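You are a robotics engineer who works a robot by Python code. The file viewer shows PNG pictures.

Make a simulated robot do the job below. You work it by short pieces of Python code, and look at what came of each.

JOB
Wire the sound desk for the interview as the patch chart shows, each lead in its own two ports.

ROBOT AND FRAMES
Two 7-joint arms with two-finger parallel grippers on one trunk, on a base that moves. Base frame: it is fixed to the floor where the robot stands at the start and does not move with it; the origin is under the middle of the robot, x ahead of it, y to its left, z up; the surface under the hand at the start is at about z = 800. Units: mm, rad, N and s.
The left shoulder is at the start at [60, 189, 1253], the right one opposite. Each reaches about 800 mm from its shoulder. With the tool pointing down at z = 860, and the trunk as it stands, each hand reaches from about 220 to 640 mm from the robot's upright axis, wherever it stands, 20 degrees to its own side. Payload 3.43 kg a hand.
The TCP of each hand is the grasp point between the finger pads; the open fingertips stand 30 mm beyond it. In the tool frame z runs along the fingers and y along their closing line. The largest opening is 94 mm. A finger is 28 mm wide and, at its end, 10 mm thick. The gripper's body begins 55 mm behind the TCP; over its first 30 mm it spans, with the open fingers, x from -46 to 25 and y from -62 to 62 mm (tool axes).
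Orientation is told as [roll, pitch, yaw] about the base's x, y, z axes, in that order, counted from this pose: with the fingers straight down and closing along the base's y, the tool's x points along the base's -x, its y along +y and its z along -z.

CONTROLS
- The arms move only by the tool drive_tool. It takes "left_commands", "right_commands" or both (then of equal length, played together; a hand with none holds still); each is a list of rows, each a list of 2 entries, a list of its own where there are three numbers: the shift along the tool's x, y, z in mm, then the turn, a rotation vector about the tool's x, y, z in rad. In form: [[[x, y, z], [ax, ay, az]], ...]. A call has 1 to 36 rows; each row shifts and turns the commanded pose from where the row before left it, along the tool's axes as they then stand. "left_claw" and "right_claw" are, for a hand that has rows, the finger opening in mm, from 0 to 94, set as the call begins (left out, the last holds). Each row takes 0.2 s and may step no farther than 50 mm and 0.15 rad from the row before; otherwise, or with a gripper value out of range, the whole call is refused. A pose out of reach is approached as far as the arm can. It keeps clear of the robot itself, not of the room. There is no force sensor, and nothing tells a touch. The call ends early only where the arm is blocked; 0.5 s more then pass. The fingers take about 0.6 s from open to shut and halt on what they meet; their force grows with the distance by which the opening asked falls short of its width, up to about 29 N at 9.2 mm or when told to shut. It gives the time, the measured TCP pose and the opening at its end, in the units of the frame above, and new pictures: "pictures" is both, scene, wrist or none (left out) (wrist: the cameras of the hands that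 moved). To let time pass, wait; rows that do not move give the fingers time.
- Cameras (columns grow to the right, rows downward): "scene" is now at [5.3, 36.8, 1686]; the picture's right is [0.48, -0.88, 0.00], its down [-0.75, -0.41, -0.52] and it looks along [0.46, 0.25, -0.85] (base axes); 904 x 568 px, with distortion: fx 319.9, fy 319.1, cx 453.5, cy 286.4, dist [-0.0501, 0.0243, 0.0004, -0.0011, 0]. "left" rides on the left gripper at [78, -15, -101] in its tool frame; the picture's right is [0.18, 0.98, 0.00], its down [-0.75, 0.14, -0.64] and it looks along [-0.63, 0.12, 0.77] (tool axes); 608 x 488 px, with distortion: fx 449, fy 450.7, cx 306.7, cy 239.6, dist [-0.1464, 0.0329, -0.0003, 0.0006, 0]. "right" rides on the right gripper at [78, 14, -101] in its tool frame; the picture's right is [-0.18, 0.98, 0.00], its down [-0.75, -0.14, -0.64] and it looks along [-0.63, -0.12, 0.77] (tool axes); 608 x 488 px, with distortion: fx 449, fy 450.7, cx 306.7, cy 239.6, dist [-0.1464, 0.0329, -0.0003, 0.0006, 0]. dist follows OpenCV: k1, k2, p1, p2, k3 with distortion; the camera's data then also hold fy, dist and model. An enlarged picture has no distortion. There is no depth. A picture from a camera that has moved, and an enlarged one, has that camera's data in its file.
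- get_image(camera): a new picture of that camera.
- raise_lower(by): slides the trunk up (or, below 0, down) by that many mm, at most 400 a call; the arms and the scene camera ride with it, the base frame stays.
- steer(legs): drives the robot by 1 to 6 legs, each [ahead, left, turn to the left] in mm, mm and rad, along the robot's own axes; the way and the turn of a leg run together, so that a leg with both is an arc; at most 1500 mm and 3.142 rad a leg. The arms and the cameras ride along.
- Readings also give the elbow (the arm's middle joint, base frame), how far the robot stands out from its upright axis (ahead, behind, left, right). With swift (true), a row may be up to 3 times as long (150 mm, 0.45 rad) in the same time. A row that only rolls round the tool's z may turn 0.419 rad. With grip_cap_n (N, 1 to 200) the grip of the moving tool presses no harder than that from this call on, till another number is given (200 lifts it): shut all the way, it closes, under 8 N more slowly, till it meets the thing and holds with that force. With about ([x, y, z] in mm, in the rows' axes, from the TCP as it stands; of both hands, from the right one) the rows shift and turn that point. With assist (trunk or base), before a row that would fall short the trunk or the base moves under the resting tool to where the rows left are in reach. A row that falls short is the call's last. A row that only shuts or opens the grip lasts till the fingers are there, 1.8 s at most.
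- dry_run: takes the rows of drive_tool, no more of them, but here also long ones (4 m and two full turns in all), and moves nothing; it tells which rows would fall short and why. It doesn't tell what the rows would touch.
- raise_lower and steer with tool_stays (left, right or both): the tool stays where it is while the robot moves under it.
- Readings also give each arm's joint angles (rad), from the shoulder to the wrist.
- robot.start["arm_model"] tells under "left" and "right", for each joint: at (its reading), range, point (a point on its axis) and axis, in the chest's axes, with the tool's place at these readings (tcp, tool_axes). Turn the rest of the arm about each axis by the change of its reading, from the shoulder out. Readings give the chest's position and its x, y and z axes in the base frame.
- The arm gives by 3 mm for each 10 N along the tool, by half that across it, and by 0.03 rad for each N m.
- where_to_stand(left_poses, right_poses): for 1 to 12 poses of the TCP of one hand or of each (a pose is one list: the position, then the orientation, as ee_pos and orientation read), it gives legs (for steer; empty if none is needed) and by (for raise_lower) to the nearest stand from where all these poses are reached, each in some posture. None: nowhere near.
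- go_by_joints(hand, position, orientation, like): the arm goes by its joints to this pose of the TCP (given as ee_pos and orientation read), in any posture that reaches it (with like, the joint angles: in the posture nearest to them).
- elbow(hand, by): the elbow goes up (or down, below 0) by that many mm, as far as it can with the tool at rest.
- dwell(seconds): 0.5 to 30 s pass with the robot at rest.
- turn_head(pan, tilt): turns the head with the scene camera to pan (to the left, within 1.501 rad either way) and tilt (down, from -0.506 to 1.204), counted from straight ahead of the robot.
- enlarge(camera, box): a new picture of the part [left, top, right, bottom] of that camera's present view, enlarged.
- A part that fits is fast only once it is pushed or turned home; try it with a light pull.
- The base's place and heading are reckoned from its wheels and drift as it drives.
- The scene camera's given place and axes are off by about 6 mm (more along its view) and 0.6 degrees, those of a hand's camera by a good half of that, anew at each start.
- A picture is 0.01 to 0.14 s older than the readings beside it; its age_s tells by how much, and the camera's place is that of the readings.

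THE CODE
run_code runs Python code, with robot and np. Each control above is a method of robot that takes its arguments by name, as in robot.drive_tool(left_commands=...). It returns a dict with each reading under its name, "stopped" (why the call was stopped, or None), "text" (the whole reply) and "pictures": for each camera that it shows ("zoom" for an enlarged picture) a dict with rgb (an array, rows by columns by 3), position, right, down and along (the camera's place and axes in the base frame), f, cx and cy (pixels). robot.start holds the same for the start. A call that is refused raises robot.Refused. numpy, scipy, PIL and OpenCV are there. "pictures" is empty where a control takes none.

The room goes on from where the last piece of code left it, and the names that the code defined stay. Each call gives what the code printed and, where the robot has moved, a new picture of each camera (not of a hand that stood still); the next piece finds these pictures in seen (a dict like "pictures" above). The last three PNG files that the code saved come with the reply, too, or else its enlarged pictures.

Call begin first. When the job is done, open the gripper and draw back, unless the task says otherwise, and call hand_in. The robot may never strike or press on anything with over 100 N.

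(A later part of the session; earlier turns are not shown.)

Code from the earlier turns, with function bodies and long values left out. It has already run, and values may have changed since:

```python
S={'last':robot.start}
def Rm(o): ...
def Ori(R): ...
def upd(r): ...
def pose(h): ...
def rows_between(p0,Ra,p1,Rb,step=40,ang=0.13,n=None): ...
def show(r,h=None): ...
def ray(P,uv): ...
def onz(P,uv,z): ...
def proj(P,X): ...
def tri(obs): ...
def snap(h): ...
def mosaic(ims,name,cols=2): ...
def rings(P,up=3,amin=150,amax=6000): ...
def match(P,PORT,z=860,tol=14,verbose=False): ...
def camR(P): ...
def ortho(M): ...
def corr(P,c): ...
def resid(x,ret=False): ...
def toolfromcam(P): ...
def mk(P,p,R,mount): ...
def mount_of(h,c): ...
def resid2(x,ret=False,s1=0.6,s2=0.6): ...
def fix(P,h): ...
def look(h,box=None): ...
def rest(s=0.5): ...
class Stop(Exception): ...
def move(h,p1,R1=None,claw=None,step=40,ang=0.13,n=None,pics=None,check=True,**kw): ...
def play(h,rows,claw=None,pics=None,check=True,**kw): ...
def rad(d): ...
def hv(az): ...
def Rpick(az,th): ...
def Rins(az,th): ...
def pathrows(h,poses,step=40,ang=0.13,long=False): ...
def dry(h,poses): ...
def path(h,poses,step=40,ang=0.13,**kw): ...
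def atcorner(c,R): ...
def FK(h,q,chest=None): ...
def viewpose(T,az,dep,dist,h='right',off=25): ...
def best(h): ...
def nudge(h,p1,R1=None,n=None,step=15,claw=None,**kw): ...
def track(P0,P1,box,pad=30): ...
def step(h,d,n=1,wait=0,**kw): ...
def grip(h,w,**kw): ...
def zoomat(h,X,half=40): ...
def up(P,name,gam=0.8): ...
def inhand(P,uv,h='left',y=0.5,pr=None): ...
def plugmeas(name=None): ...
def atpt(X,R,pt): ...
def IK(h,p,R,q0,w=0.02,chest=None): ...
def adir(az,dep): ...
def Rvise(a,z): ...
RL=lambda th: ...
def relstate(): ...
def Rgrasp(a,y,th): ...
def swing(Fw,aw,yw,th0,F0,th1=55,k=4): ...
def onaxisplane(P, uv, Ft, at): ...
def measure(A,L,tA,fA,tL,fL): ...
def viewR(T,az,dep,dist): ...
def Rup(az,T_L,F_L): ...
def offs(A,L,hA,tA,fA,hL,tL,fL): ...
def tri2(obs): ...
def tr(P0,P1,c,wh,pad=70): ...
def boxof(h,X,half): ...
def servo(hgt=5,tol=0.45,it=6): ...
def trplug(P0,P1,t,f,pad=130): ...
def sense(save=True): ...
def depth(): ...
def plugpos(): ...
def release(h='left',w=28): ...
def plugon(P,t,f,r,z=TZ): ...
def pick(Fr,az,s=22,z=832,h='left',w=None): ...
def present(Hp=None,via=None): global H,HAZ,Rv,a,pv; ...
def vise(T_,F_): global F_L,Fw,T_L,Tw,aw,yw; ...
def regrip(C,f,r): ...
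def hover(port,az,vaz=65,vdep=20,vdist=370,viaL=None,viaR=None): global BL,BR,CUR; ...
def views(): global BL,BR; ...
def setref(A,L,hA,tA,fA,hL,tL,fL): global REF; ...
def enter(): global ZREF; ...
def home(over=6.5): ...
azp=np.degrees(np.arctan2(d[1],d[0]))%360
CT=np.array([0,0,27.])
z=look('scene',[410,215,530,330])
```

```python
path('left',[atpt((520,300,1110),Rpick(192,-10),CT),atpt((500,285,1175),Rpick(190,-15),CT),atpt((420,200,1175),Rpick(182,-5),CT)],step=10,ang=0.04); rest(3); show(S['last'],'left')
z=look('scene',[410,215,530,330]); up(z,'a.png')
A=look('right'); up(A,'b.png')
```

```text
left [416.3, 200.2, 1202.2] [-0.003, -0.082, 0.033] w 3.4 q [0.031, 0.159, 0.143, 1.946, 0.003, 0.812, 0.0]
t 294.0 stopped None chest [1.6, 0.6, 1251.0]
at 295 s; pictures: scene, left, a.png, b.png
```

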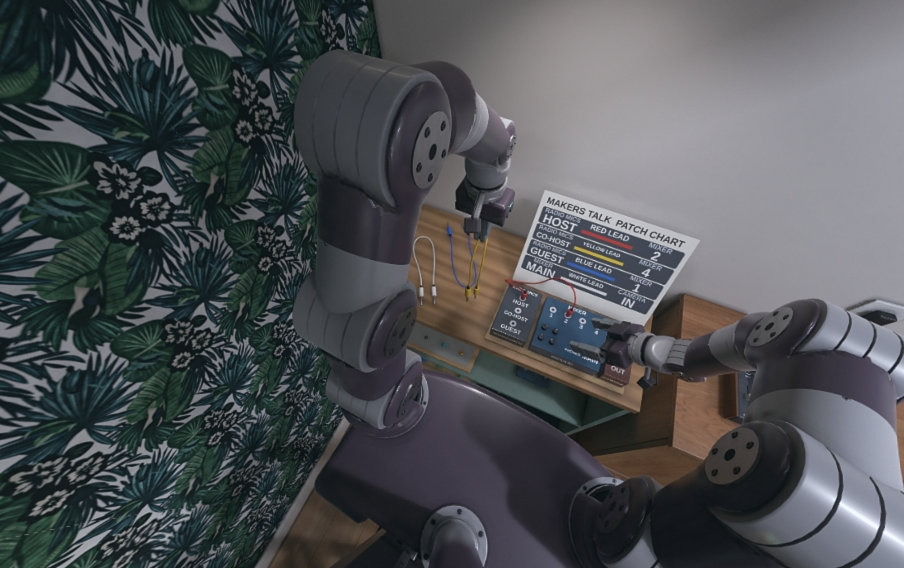

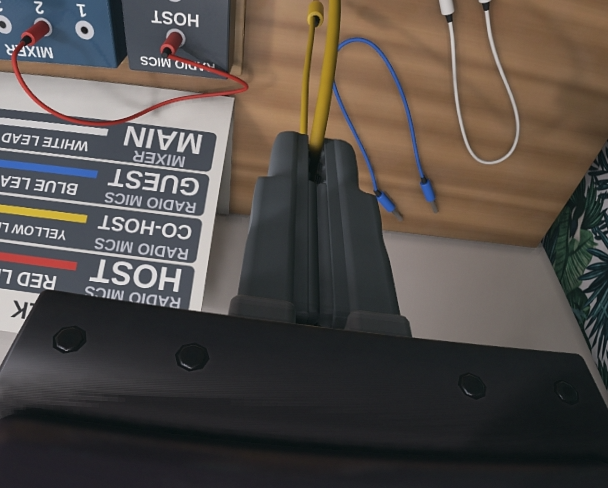

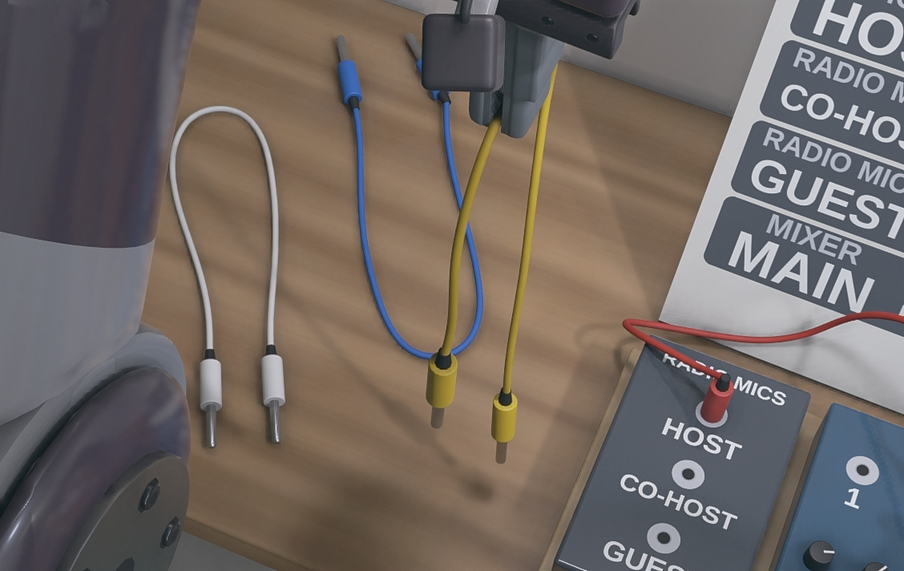

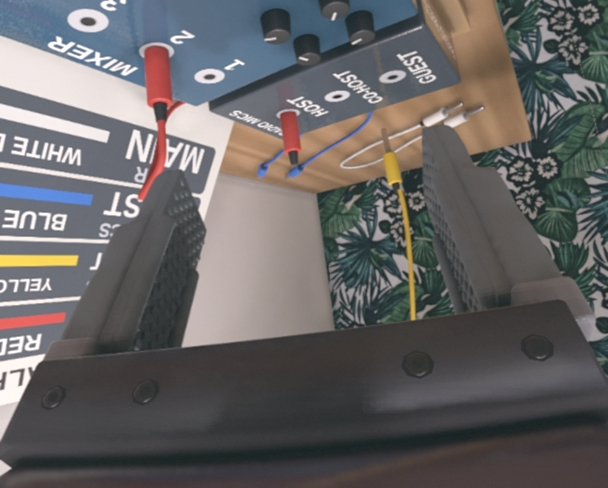

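```python
print(tri([(z,(501,463)),(A,(385,127))]),tri([(z,(506,400)),(A,(396,186))]))
print(onz(z,[(437,428)],960),onz(z,[(437,428)],990))
print('blue loop',onz(z,[(440,357),(480,300),(465,225),(385,330)],803))
print('white',onz(z,[(211,446),(210,352),(275,442),(272,348),(215,108)],806))
W=onz(z,[(210,350),(207,300),(195,250),(180,205),(173,160),(180,125),(200,110),(225,107),(250,118),(267,145),(275,200),(274,270),(271,346)],803); print('cable',np.linalg.norm(np.diff(W,axis=0),axis=1).sum())
```

```text
(array([444.4, 177.5, 852.5]), [16.5, 16.5]) (array([448. , 182.2, 911.2]), [12.5, 12.5])
[[374.043 197.262 960.   ]] [[358.776 190.519 990.   ]]
blue loop [[502.132 255.423 803.   ]
 [554.951 252.592 803.   ]
 [605.701 289.717 803.   ]
 [503.241 297.123 803.   ]]
white [[372.086 351.18  806.   ]
 [431.28  388.676 806.   ]
 [394.044 317.154 806.   ]
 [453.506 354.604 806.   ]
 [610.084 495.433 806.   ]]
cable 453.4614652967071
at 295 s; pictures: none, as the robot has not moved
```

```python
rest(10)
ims=[]
for i in range(4):
    rest(0.5); ims.append(look('right',[330,100,450,196])['rgb'][:, 150:450])
mosaic(ims,'m.png',4)
z=look('scene',[410,215,530,330]); up(z,'a.png'); A=look('right',[330,100,450,196]); up(A,'b.png')
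```

```text
at 312 s; pictures: scene, m.png, a.png, b.png
```

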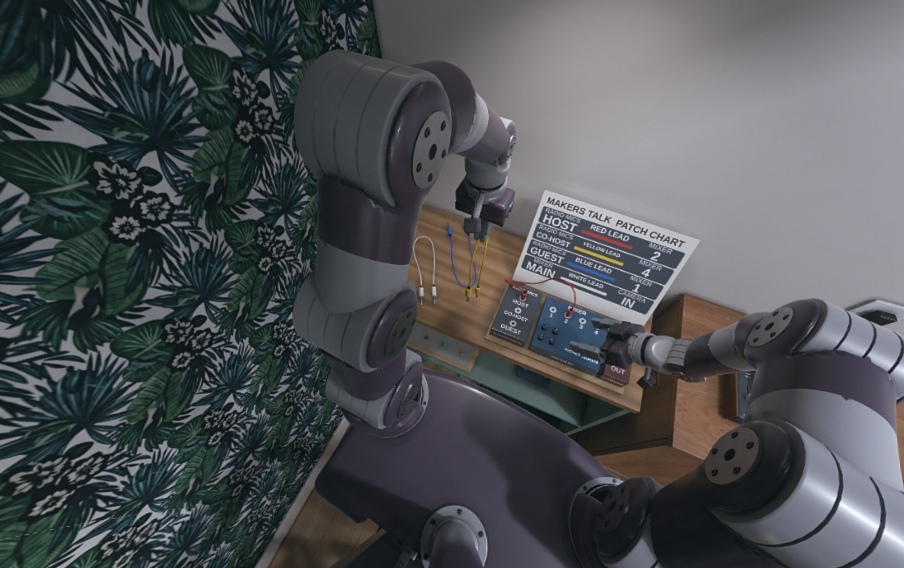

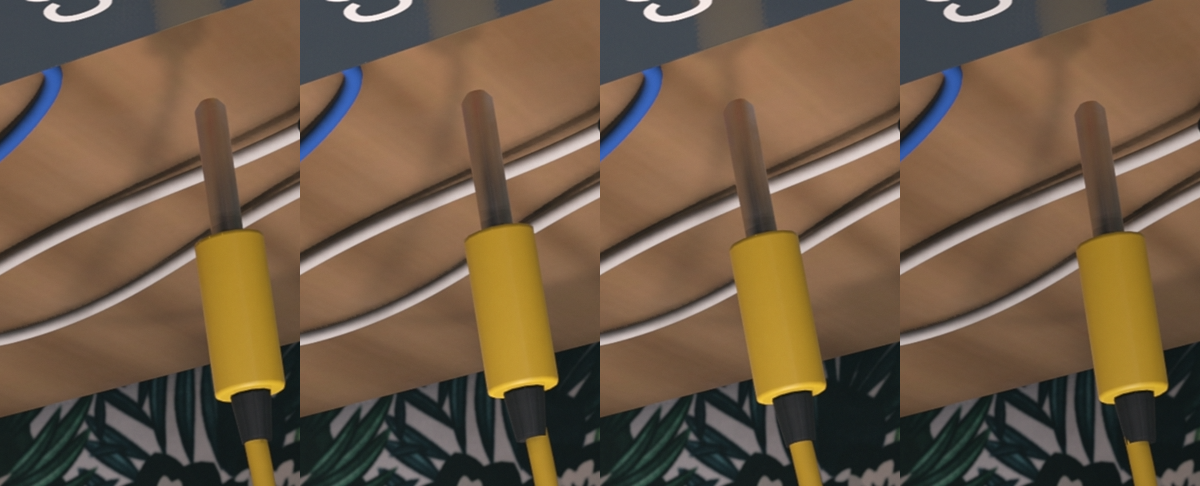

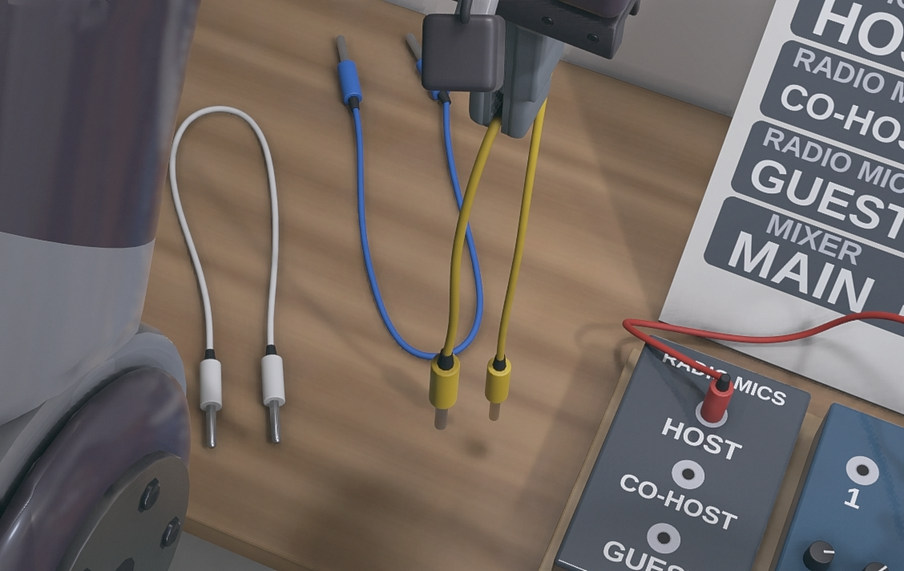

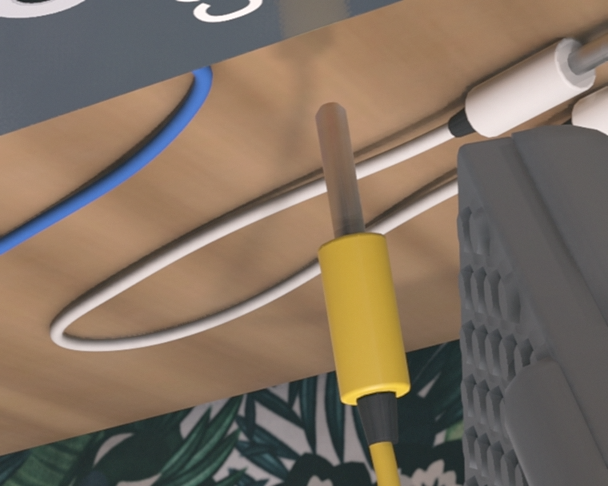

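```python
Rl=Rpick(182,-5)
path('left',[atpt((395,190,1165),Rl,CT),atpt((378,186,1145),Rl,CT),atpt((378,186,1128),Rl,CT)],step=4); rest(2)
z0=look('scene',[410,215,530,330])
path('left',[atpt((410,186,1105),Rl,CT),atpt((450,188,1060),Rl,CT)],step=6); rest(1)
z=look('scene',[410,215,530,330]); up(z0,'a.png'); up(z,'b.png')
```

```text
at 326 s; pictures: scene, left, a.png, b.png
```

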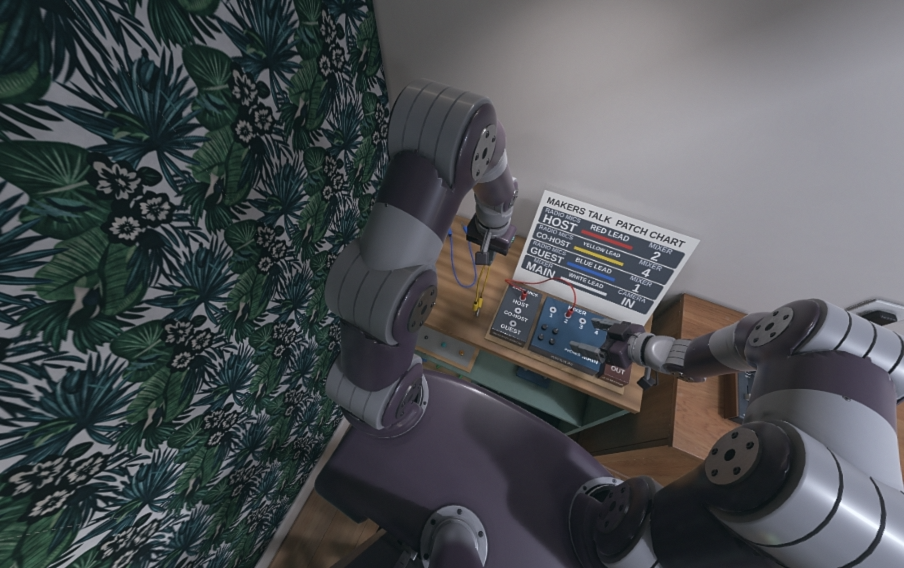

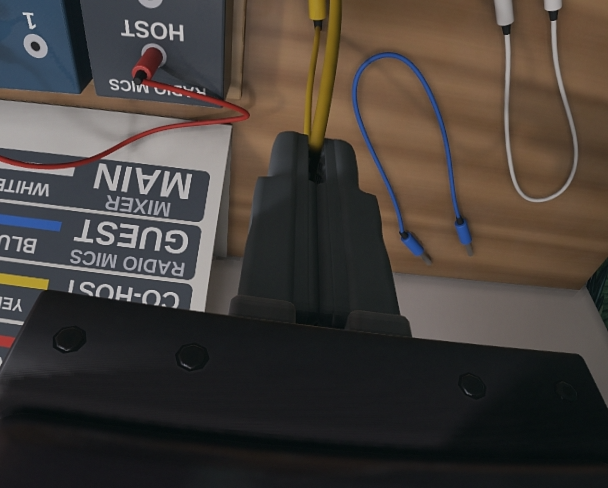

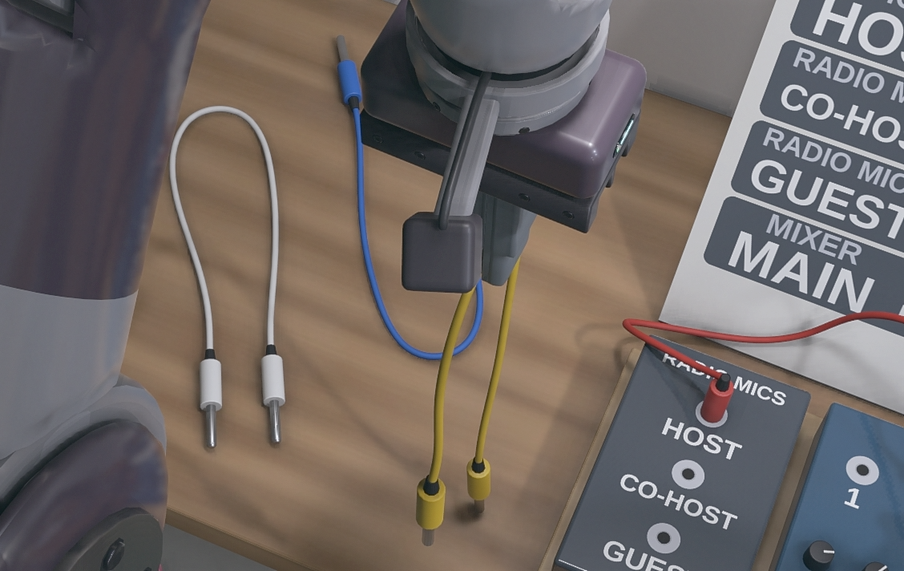

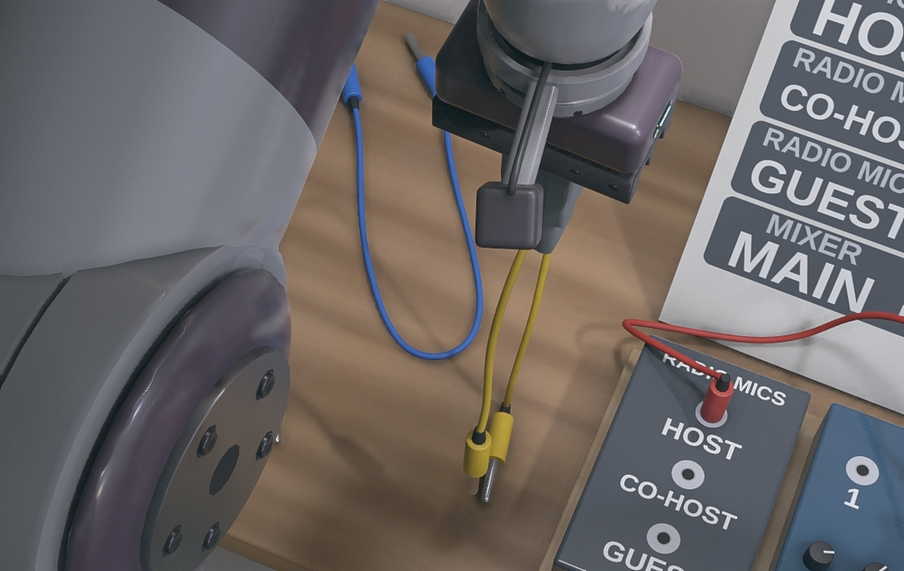

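```python
path('left',[atpt((455,238,1025),Rl,CT)],step=5); rest(2)
path('left',[atpt((456,238,1006),Rl,CT),atpt((490,238,980),Rl,CT),atpt((540,236,925),Rl,CT)],step=6); rest(1)
z0=look('scene',[410,215,530,330]); up(z0,'a.png')
```

```text
at 339 s; pictures: scene, left, a.png
```

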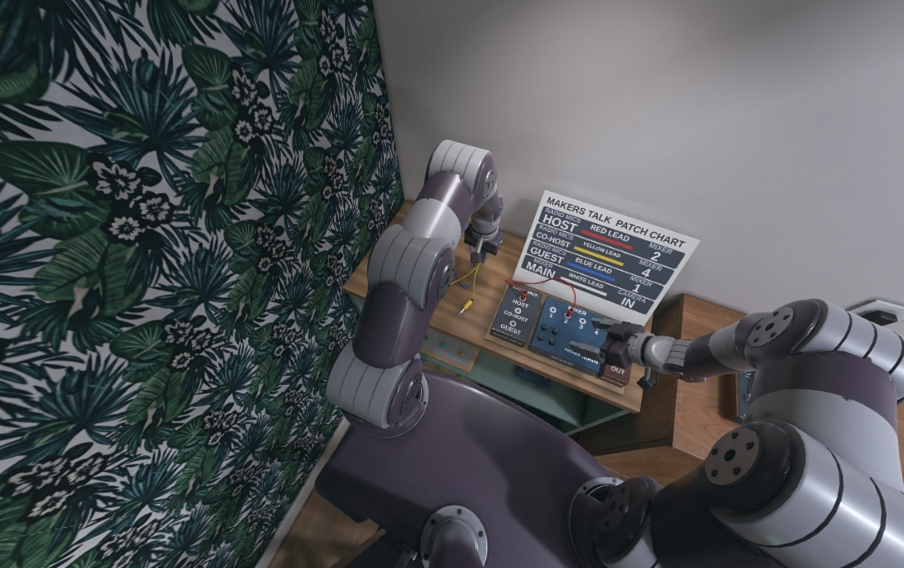

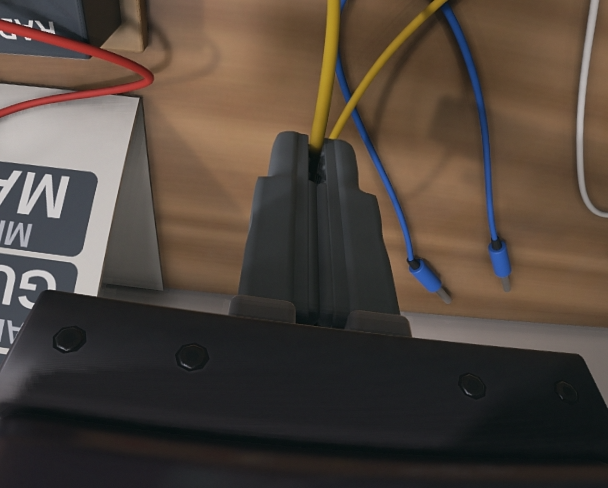

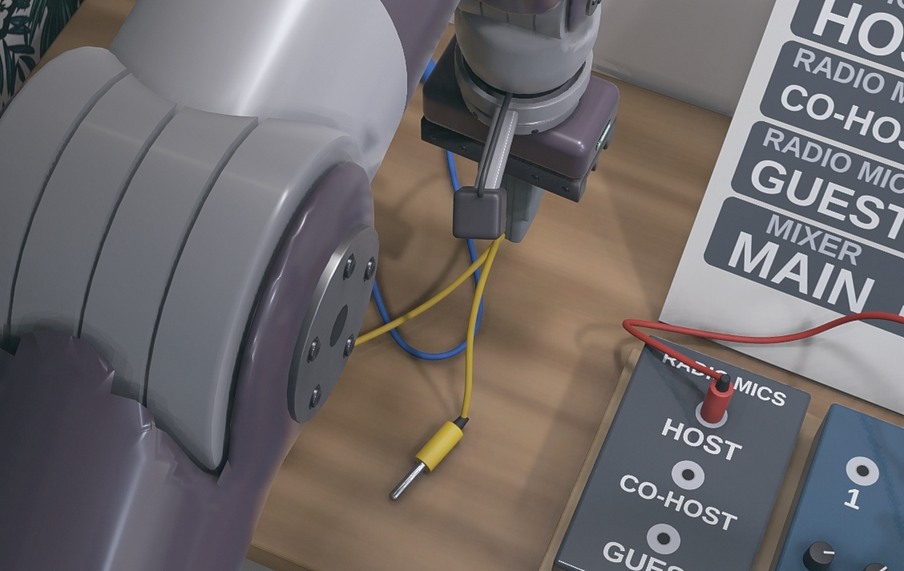

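```python
A=look('right',[350,70,520,206]); up(A,'a.png')
path('left',[atpt((540,236,925),Rpick(175,18),CT)],step=6,ang=0.05); rest(0.5)
```

```text
Traceback (most recent call last):
  File "code69", line 3, in <module>
    path('left',[atpt((540,236,925),Rpick(175,18),CT)],step=6,ang=0.05); rest(0.5)
    ~~~~^^^^^^^^^^^^^^^^^^^^^^^^^^^^^^^^^^^^^^^^^^^^^^^^^^^^^^^^^^^^^^^
  File "code13", line 21, in path
    if 'every row is in reach' not in t: raise Stop('DRY: '+t)
                                         ^^^^^^^^^^^^^^^^^^^^^
Stop: DRY: left hand would fall short: row 1 (row 1: joint 6 at its end (1 is at the shoulder); short by 3.0 mm and 0.122 rad; no clear posture reaches the last pose from here; it does with the base 100.0 mm ahead and 0.0 to the left; it does with the tool turned by [0.157, -0.192, -0.052] rad about the base axes; with assist the robot looks for a place from which the rows are in reach)
at 339 s; pictures: scene, a.png
```

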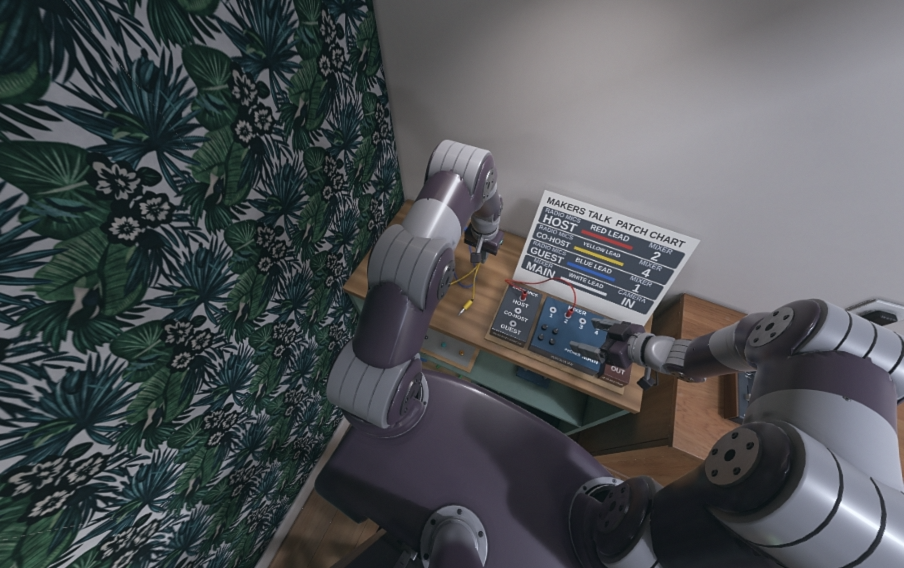

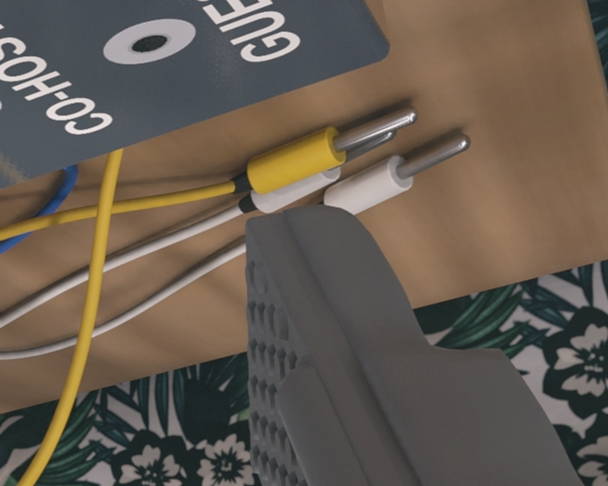

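```python
path('left',[atpt((590,225,880),Rpick(180,-5),CT),atpt((615,222,812),Rpick(178,-8),CT)],step=8,ang=0.05); rest(0.5)
grip('left',30); rest(0.5)
p,R=best('left')
path('left',[(p+[0,0,70],R),((470,290,970),Rpick(190,0))],step=20); grip('left',94); rest(1)
L=look('left'); z=look('scene',[410,215,530,330]); up(z,'a.png')
```

```text
left width 29.6 None
left width 93.8 None
at 349 s; pictures: scene, left, a.png
```

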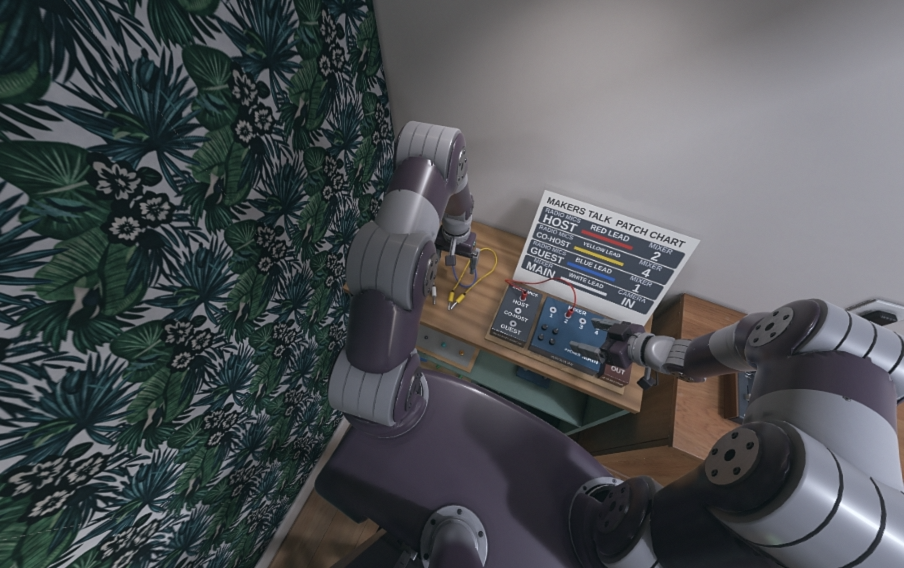

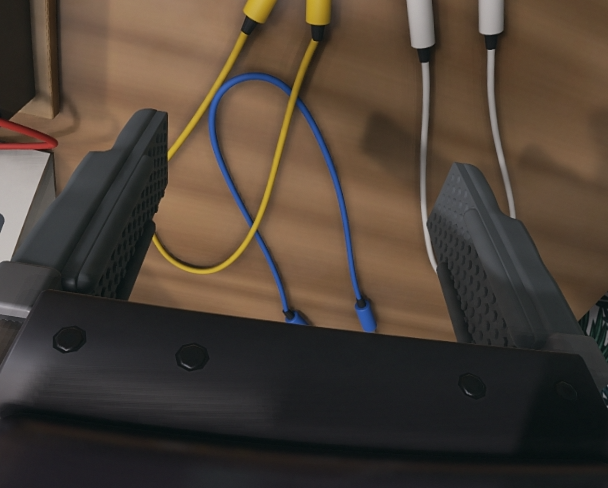

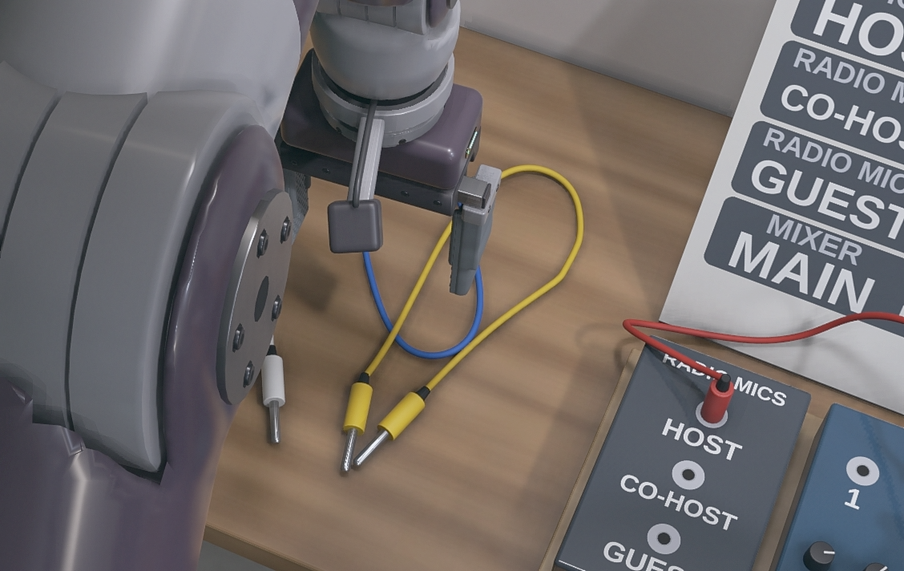

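```python
q=onz(z,[(346,473),(353,430),(362,383),(355,468),(386,432),(420,397)],807); print(q)
Rg=Rpick(186,0)
path('left',[((440,272,910),Rg),((440,272,872),Rg)],claw=22,step=20); rest(); L=look('left')
```

```text
[[396.278 266.916 807.   ]
 [425.181 278.    807.   ]
 [458.292 289.772 807.   ]
 [402.059 263.692 807.   ]
 [433.998 258.928 807.   ]
 [467.093 251.992 807.   ]]
at 352 s; pictures: scene, left
```

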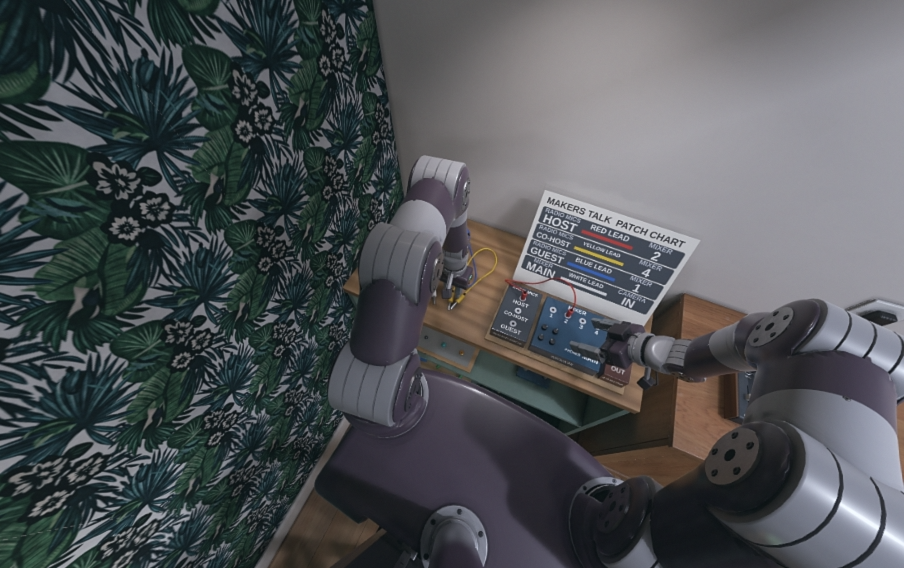

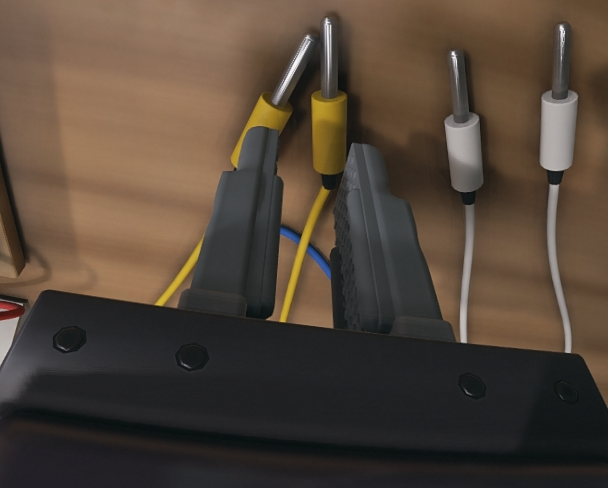

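```python
Fy,azy=plugon(L,(331,17),(329,96),(328,168)); Fr,azr=plugon(L,(311,36),(276,102),(244,165))
Rg=Rpick(azr,0)
for s in (0,10,20,32): print(s,Rg.T@(Fy-hv(azy)*s-Fr))
pg=Fr-hv(azr)*25; pg[2]=866
path('left',[(pg,Rg)],claw=20,step=15,ang=0.08); rest(); L=look('left')
```

```text
T [397.91  269.885 805.   ] F [425.544 278.395 808.   ] R [455.283 288.036 810.   ] az 197.6 len 29.1 31.3
T [406.541 265.087 805.   ] F [434.036 259.388 808.   ] R [464.444 253.5   810.   ] az 168.7 len 28.2 31.0
0 [12.057 16.972  0.   ]
10 [ 3.299 21.801  0.   ]
20 [-5.458 26.629  0.   ]
32 [-15.966  32.423   0.   ]
at 353 s; pictures: scene, left
```

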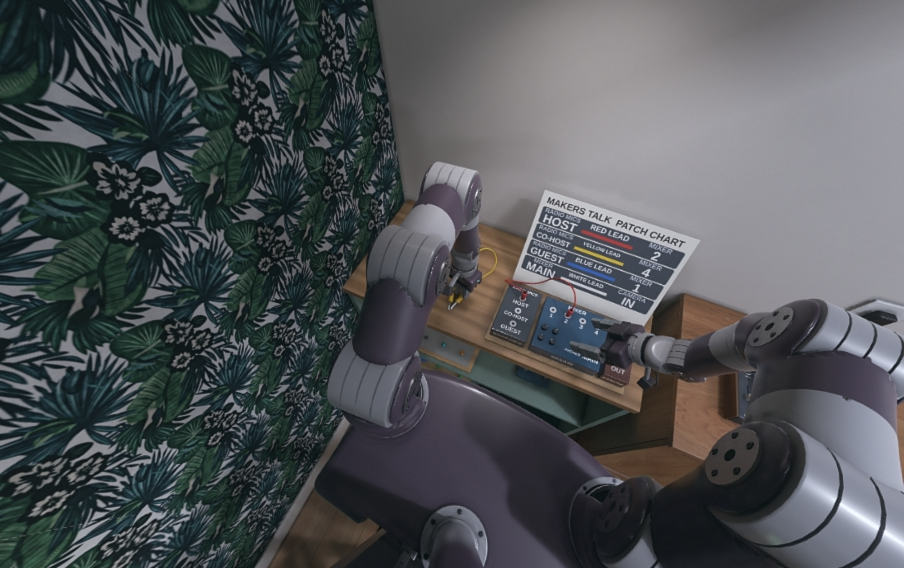

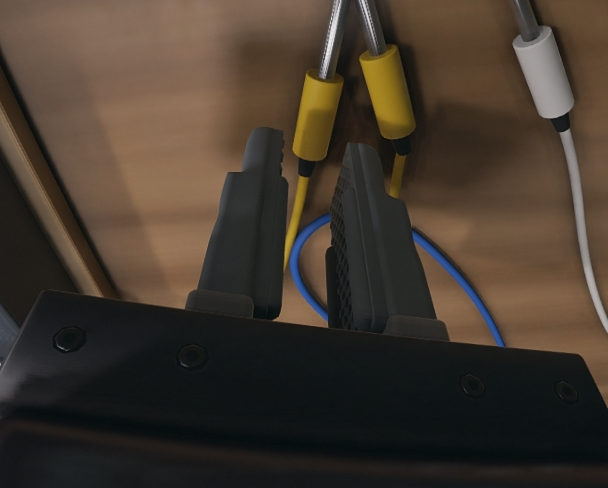

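```python
Fr,azr=plugon(L,(342,0),(325,76),(309,155))
pick(Fr,azr,s=24,z=831.5)
import shutil; shutil.copy('m.png','k.png')
if S['last']['left_width']<11: raise Stop('no plug')
A,L=present(Hp=(430,130,1020))
```

```text
T [408.069 266.087 805.   ] F [433.501 260.602 808.   ] R [464.783 254.634 810.   ] az 168.6 len 26.2 31.9
at [457.668 255.159 833.613] err [-0.768 -0.546 -2.113]
left width 12.6 None
width 12.6
left [422.0, 132.8, 1052.8] [0.005, -1.013, -0.161] w 12.5 q [-0.154, 0.255, 0.951, 2.098, 0.0, -1.175, -0.003]
right [402.3, 9.2, 1005.1] [1.559, -1.049, -0.143] w 43.6 q [0.017, 0.916, 0.93, 1.272, -1.436, -1.562, 0.545]
t 372.2 stopped None chest [2.9, 1.2, 1255.6]
at 372 s; pictures: scene, right, left, k.png, m.png
```

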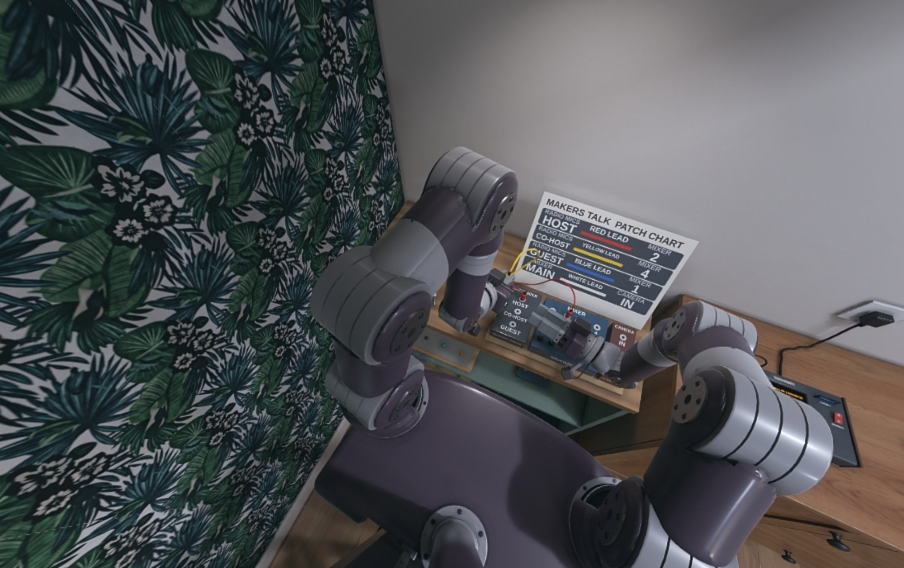

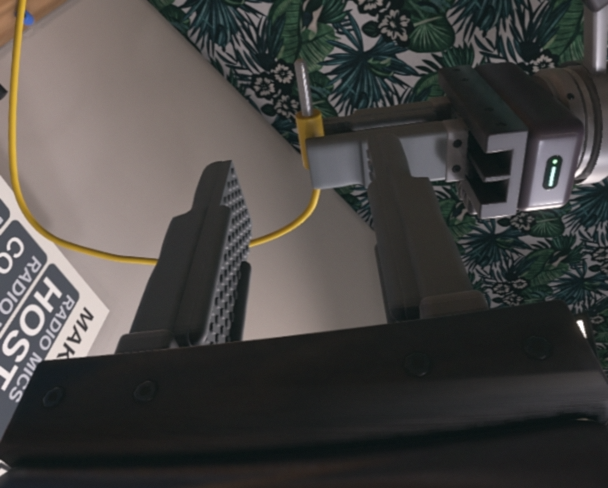

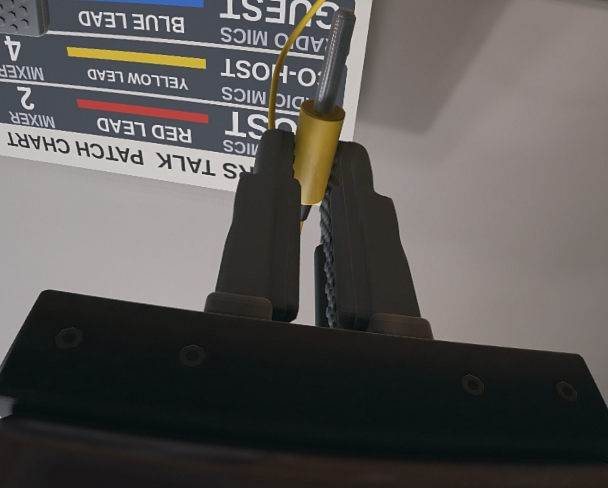

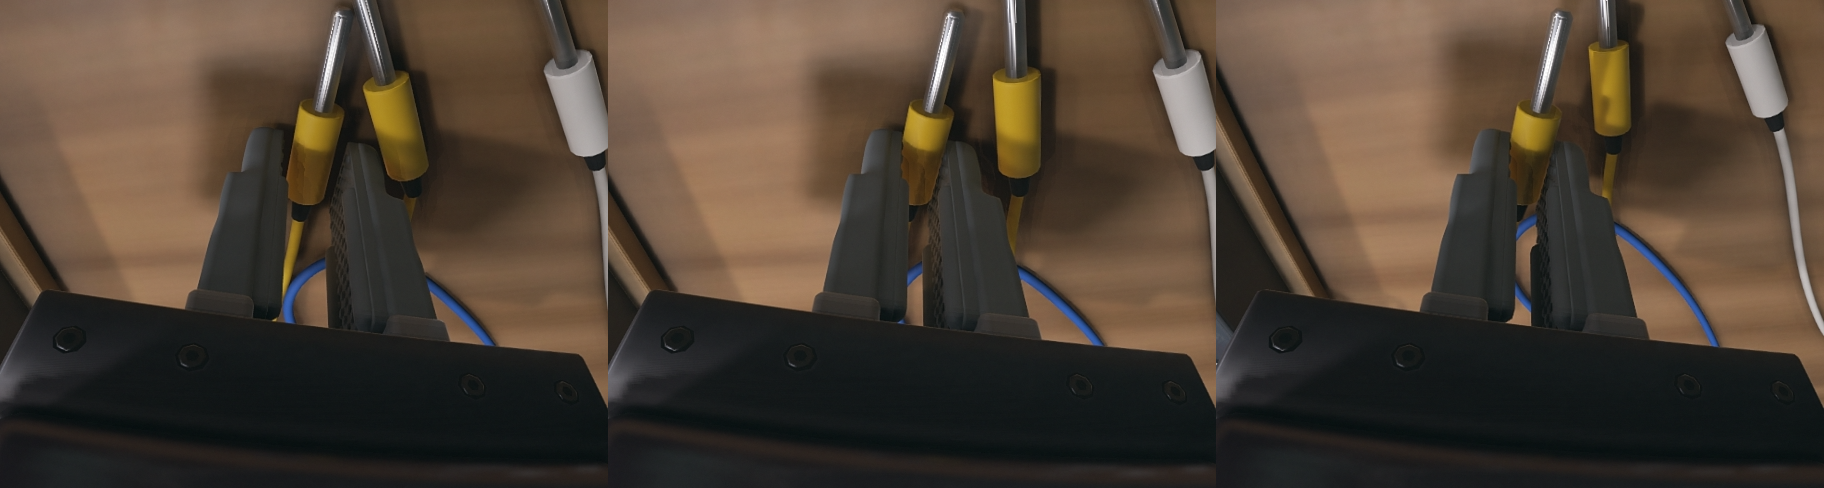

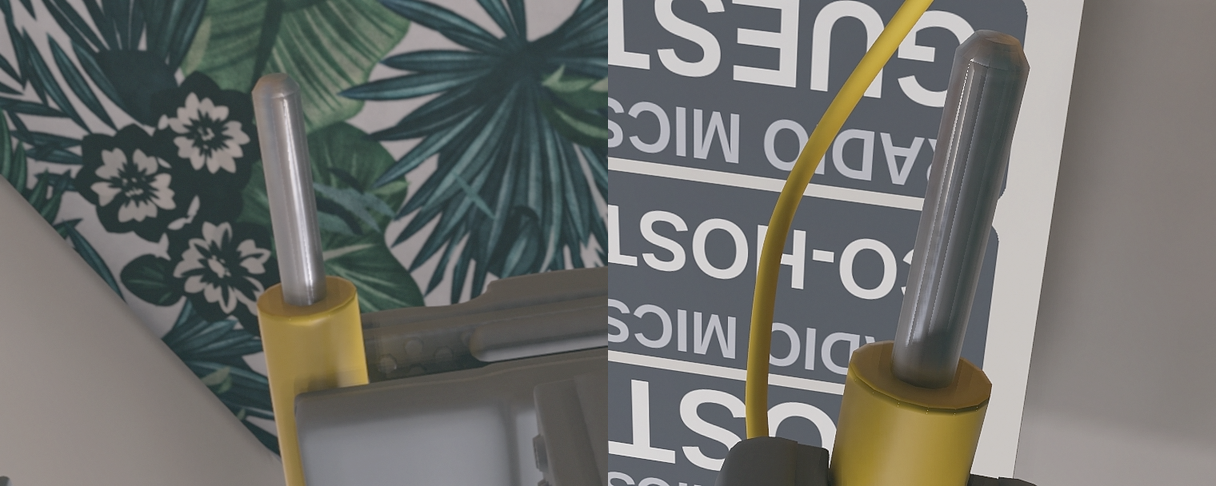

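```python
T_,F_=measure(A,L,(274,77),(307,297),(388,38),(312,377))
C=vise(T_,F_); up(C,'m.png')
```

```text
T [54.143  0.379 25.185] [0.0, 0.0] F [24.356  0.53  25.328] [0.0, 0.0] len 29.79 theta -0.3 side -0.3
pin in right hand [-1.954  2.546  0.585]
pin in right hand [-1.852  1.725 -0.688]
pin in right hand [ 0.553 -0.215 -0.047]
right width 4.8 None
left width 27.8 None
front in left [10.932  0.335 41.402]
at 386 s; pictures: scene, right, left, m.png
```

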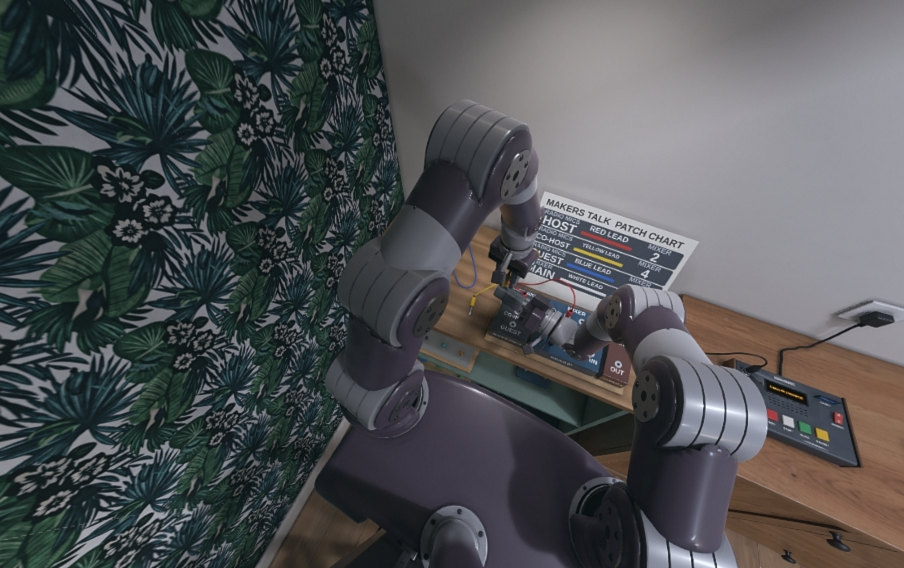

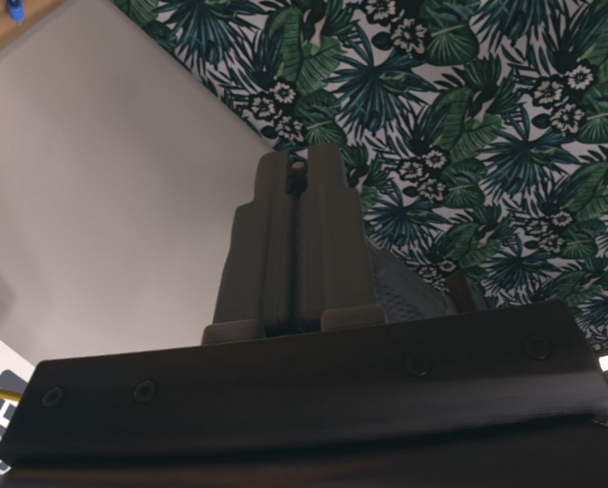

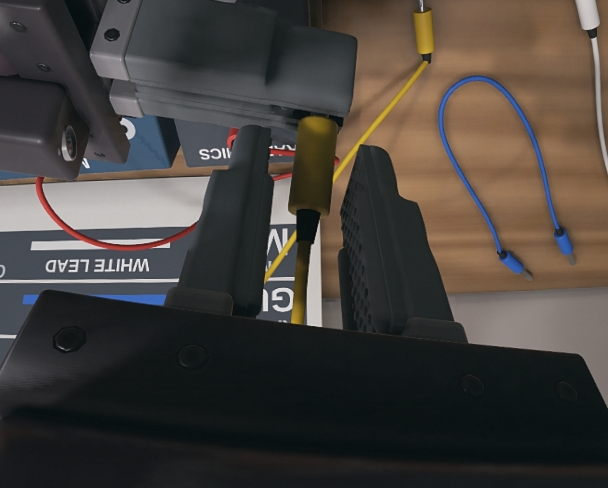

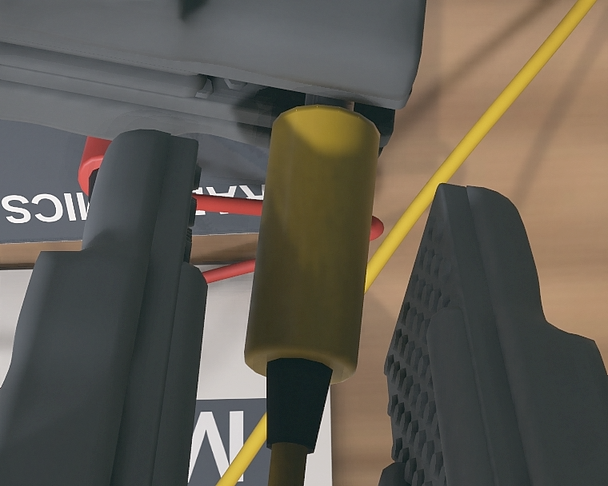

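```python
A,L=regrip(C,(326,126),(300,362))
```

```text
[[11.729  1.97  42.545]
 [-6.71   2.106 16.087]]
left width 12.7 None
right width 50.6 None
at 391 s; pictures: scene, right, left, m.png
```

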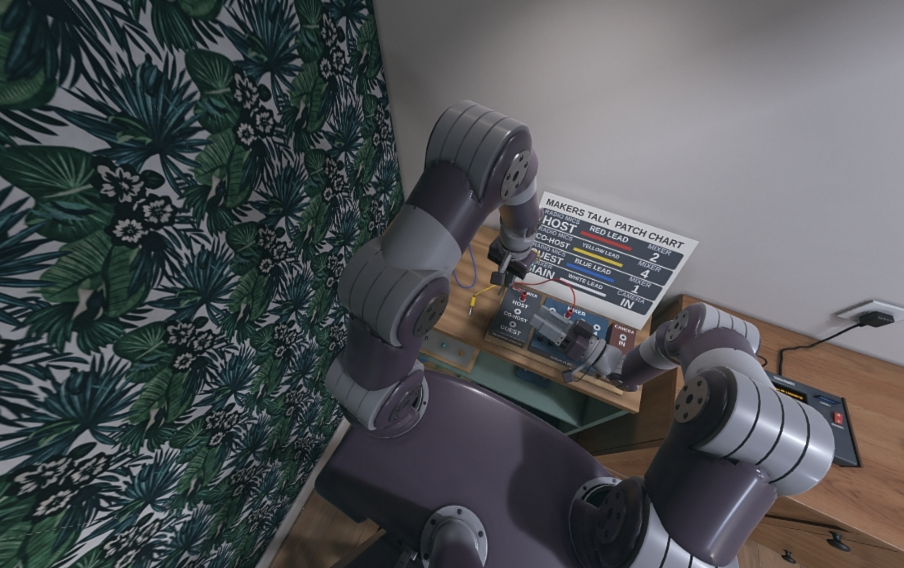

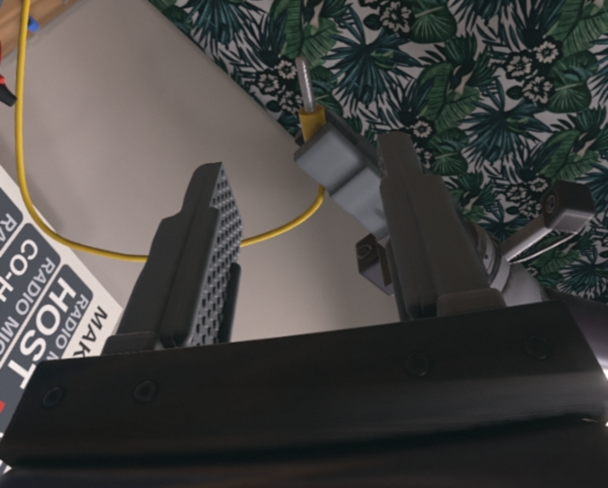

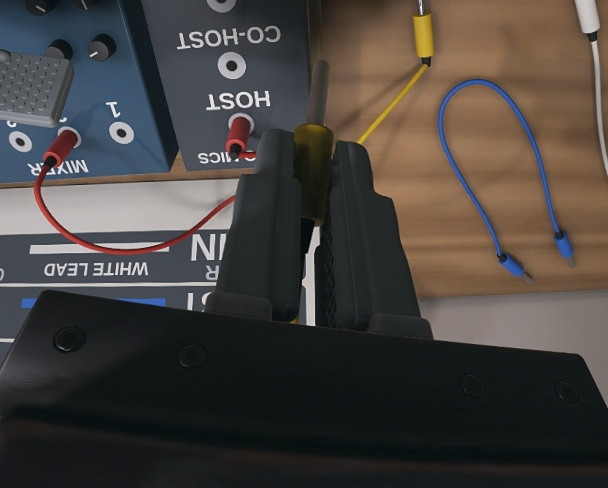

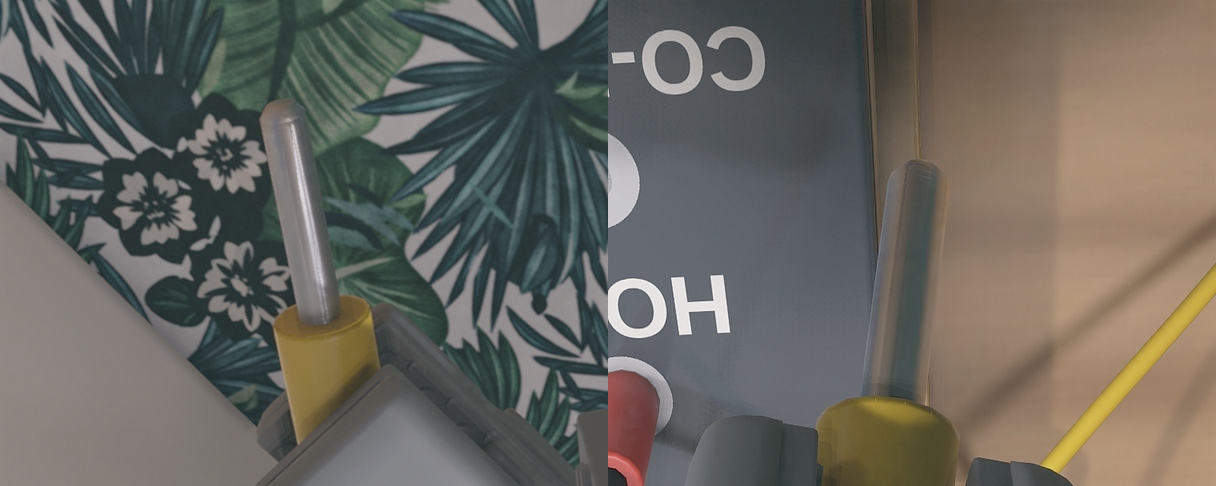

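```python
T_L,F_L=measure(A,L,(282,104),(322,317),(313,168),(281,433))
A,L=hover('COHOST',-5,vaz=72,vdep=22)
```

```text
T [26.582  0.732 61.549] [0.6, 0.6] F [ 9.611  0.453 37.091] [0.7, 0.7] len 29.77 theta 55.2 side 0.5
view [ 404.905 -123.197  993.877]
left [458.7, 77.1, 938.5] [0.0, -0.603, -0.088] w 12.6 q [-0.346, 0.67, 0.703, 1.759, 0.257, -0.597, -0.002]
right [405.9, -122.6, 994.2] [-0.003, -0.756, 1.386] w 80.3 q [0.222, 0.396, 0.995, 1.497, -1.855, -0.796, 0.349]
t 399.7 stopped None chest [0.9, -0.3, 1256.3]
pred right [[292.0, 112.0], [288.0, 188.0], [311.0, 377.0]] left [[348.0, 100.0], [310.0, 211.0], [277.0, 476.0]]
at 400 s; pictures: scene, right, left, m.png
```

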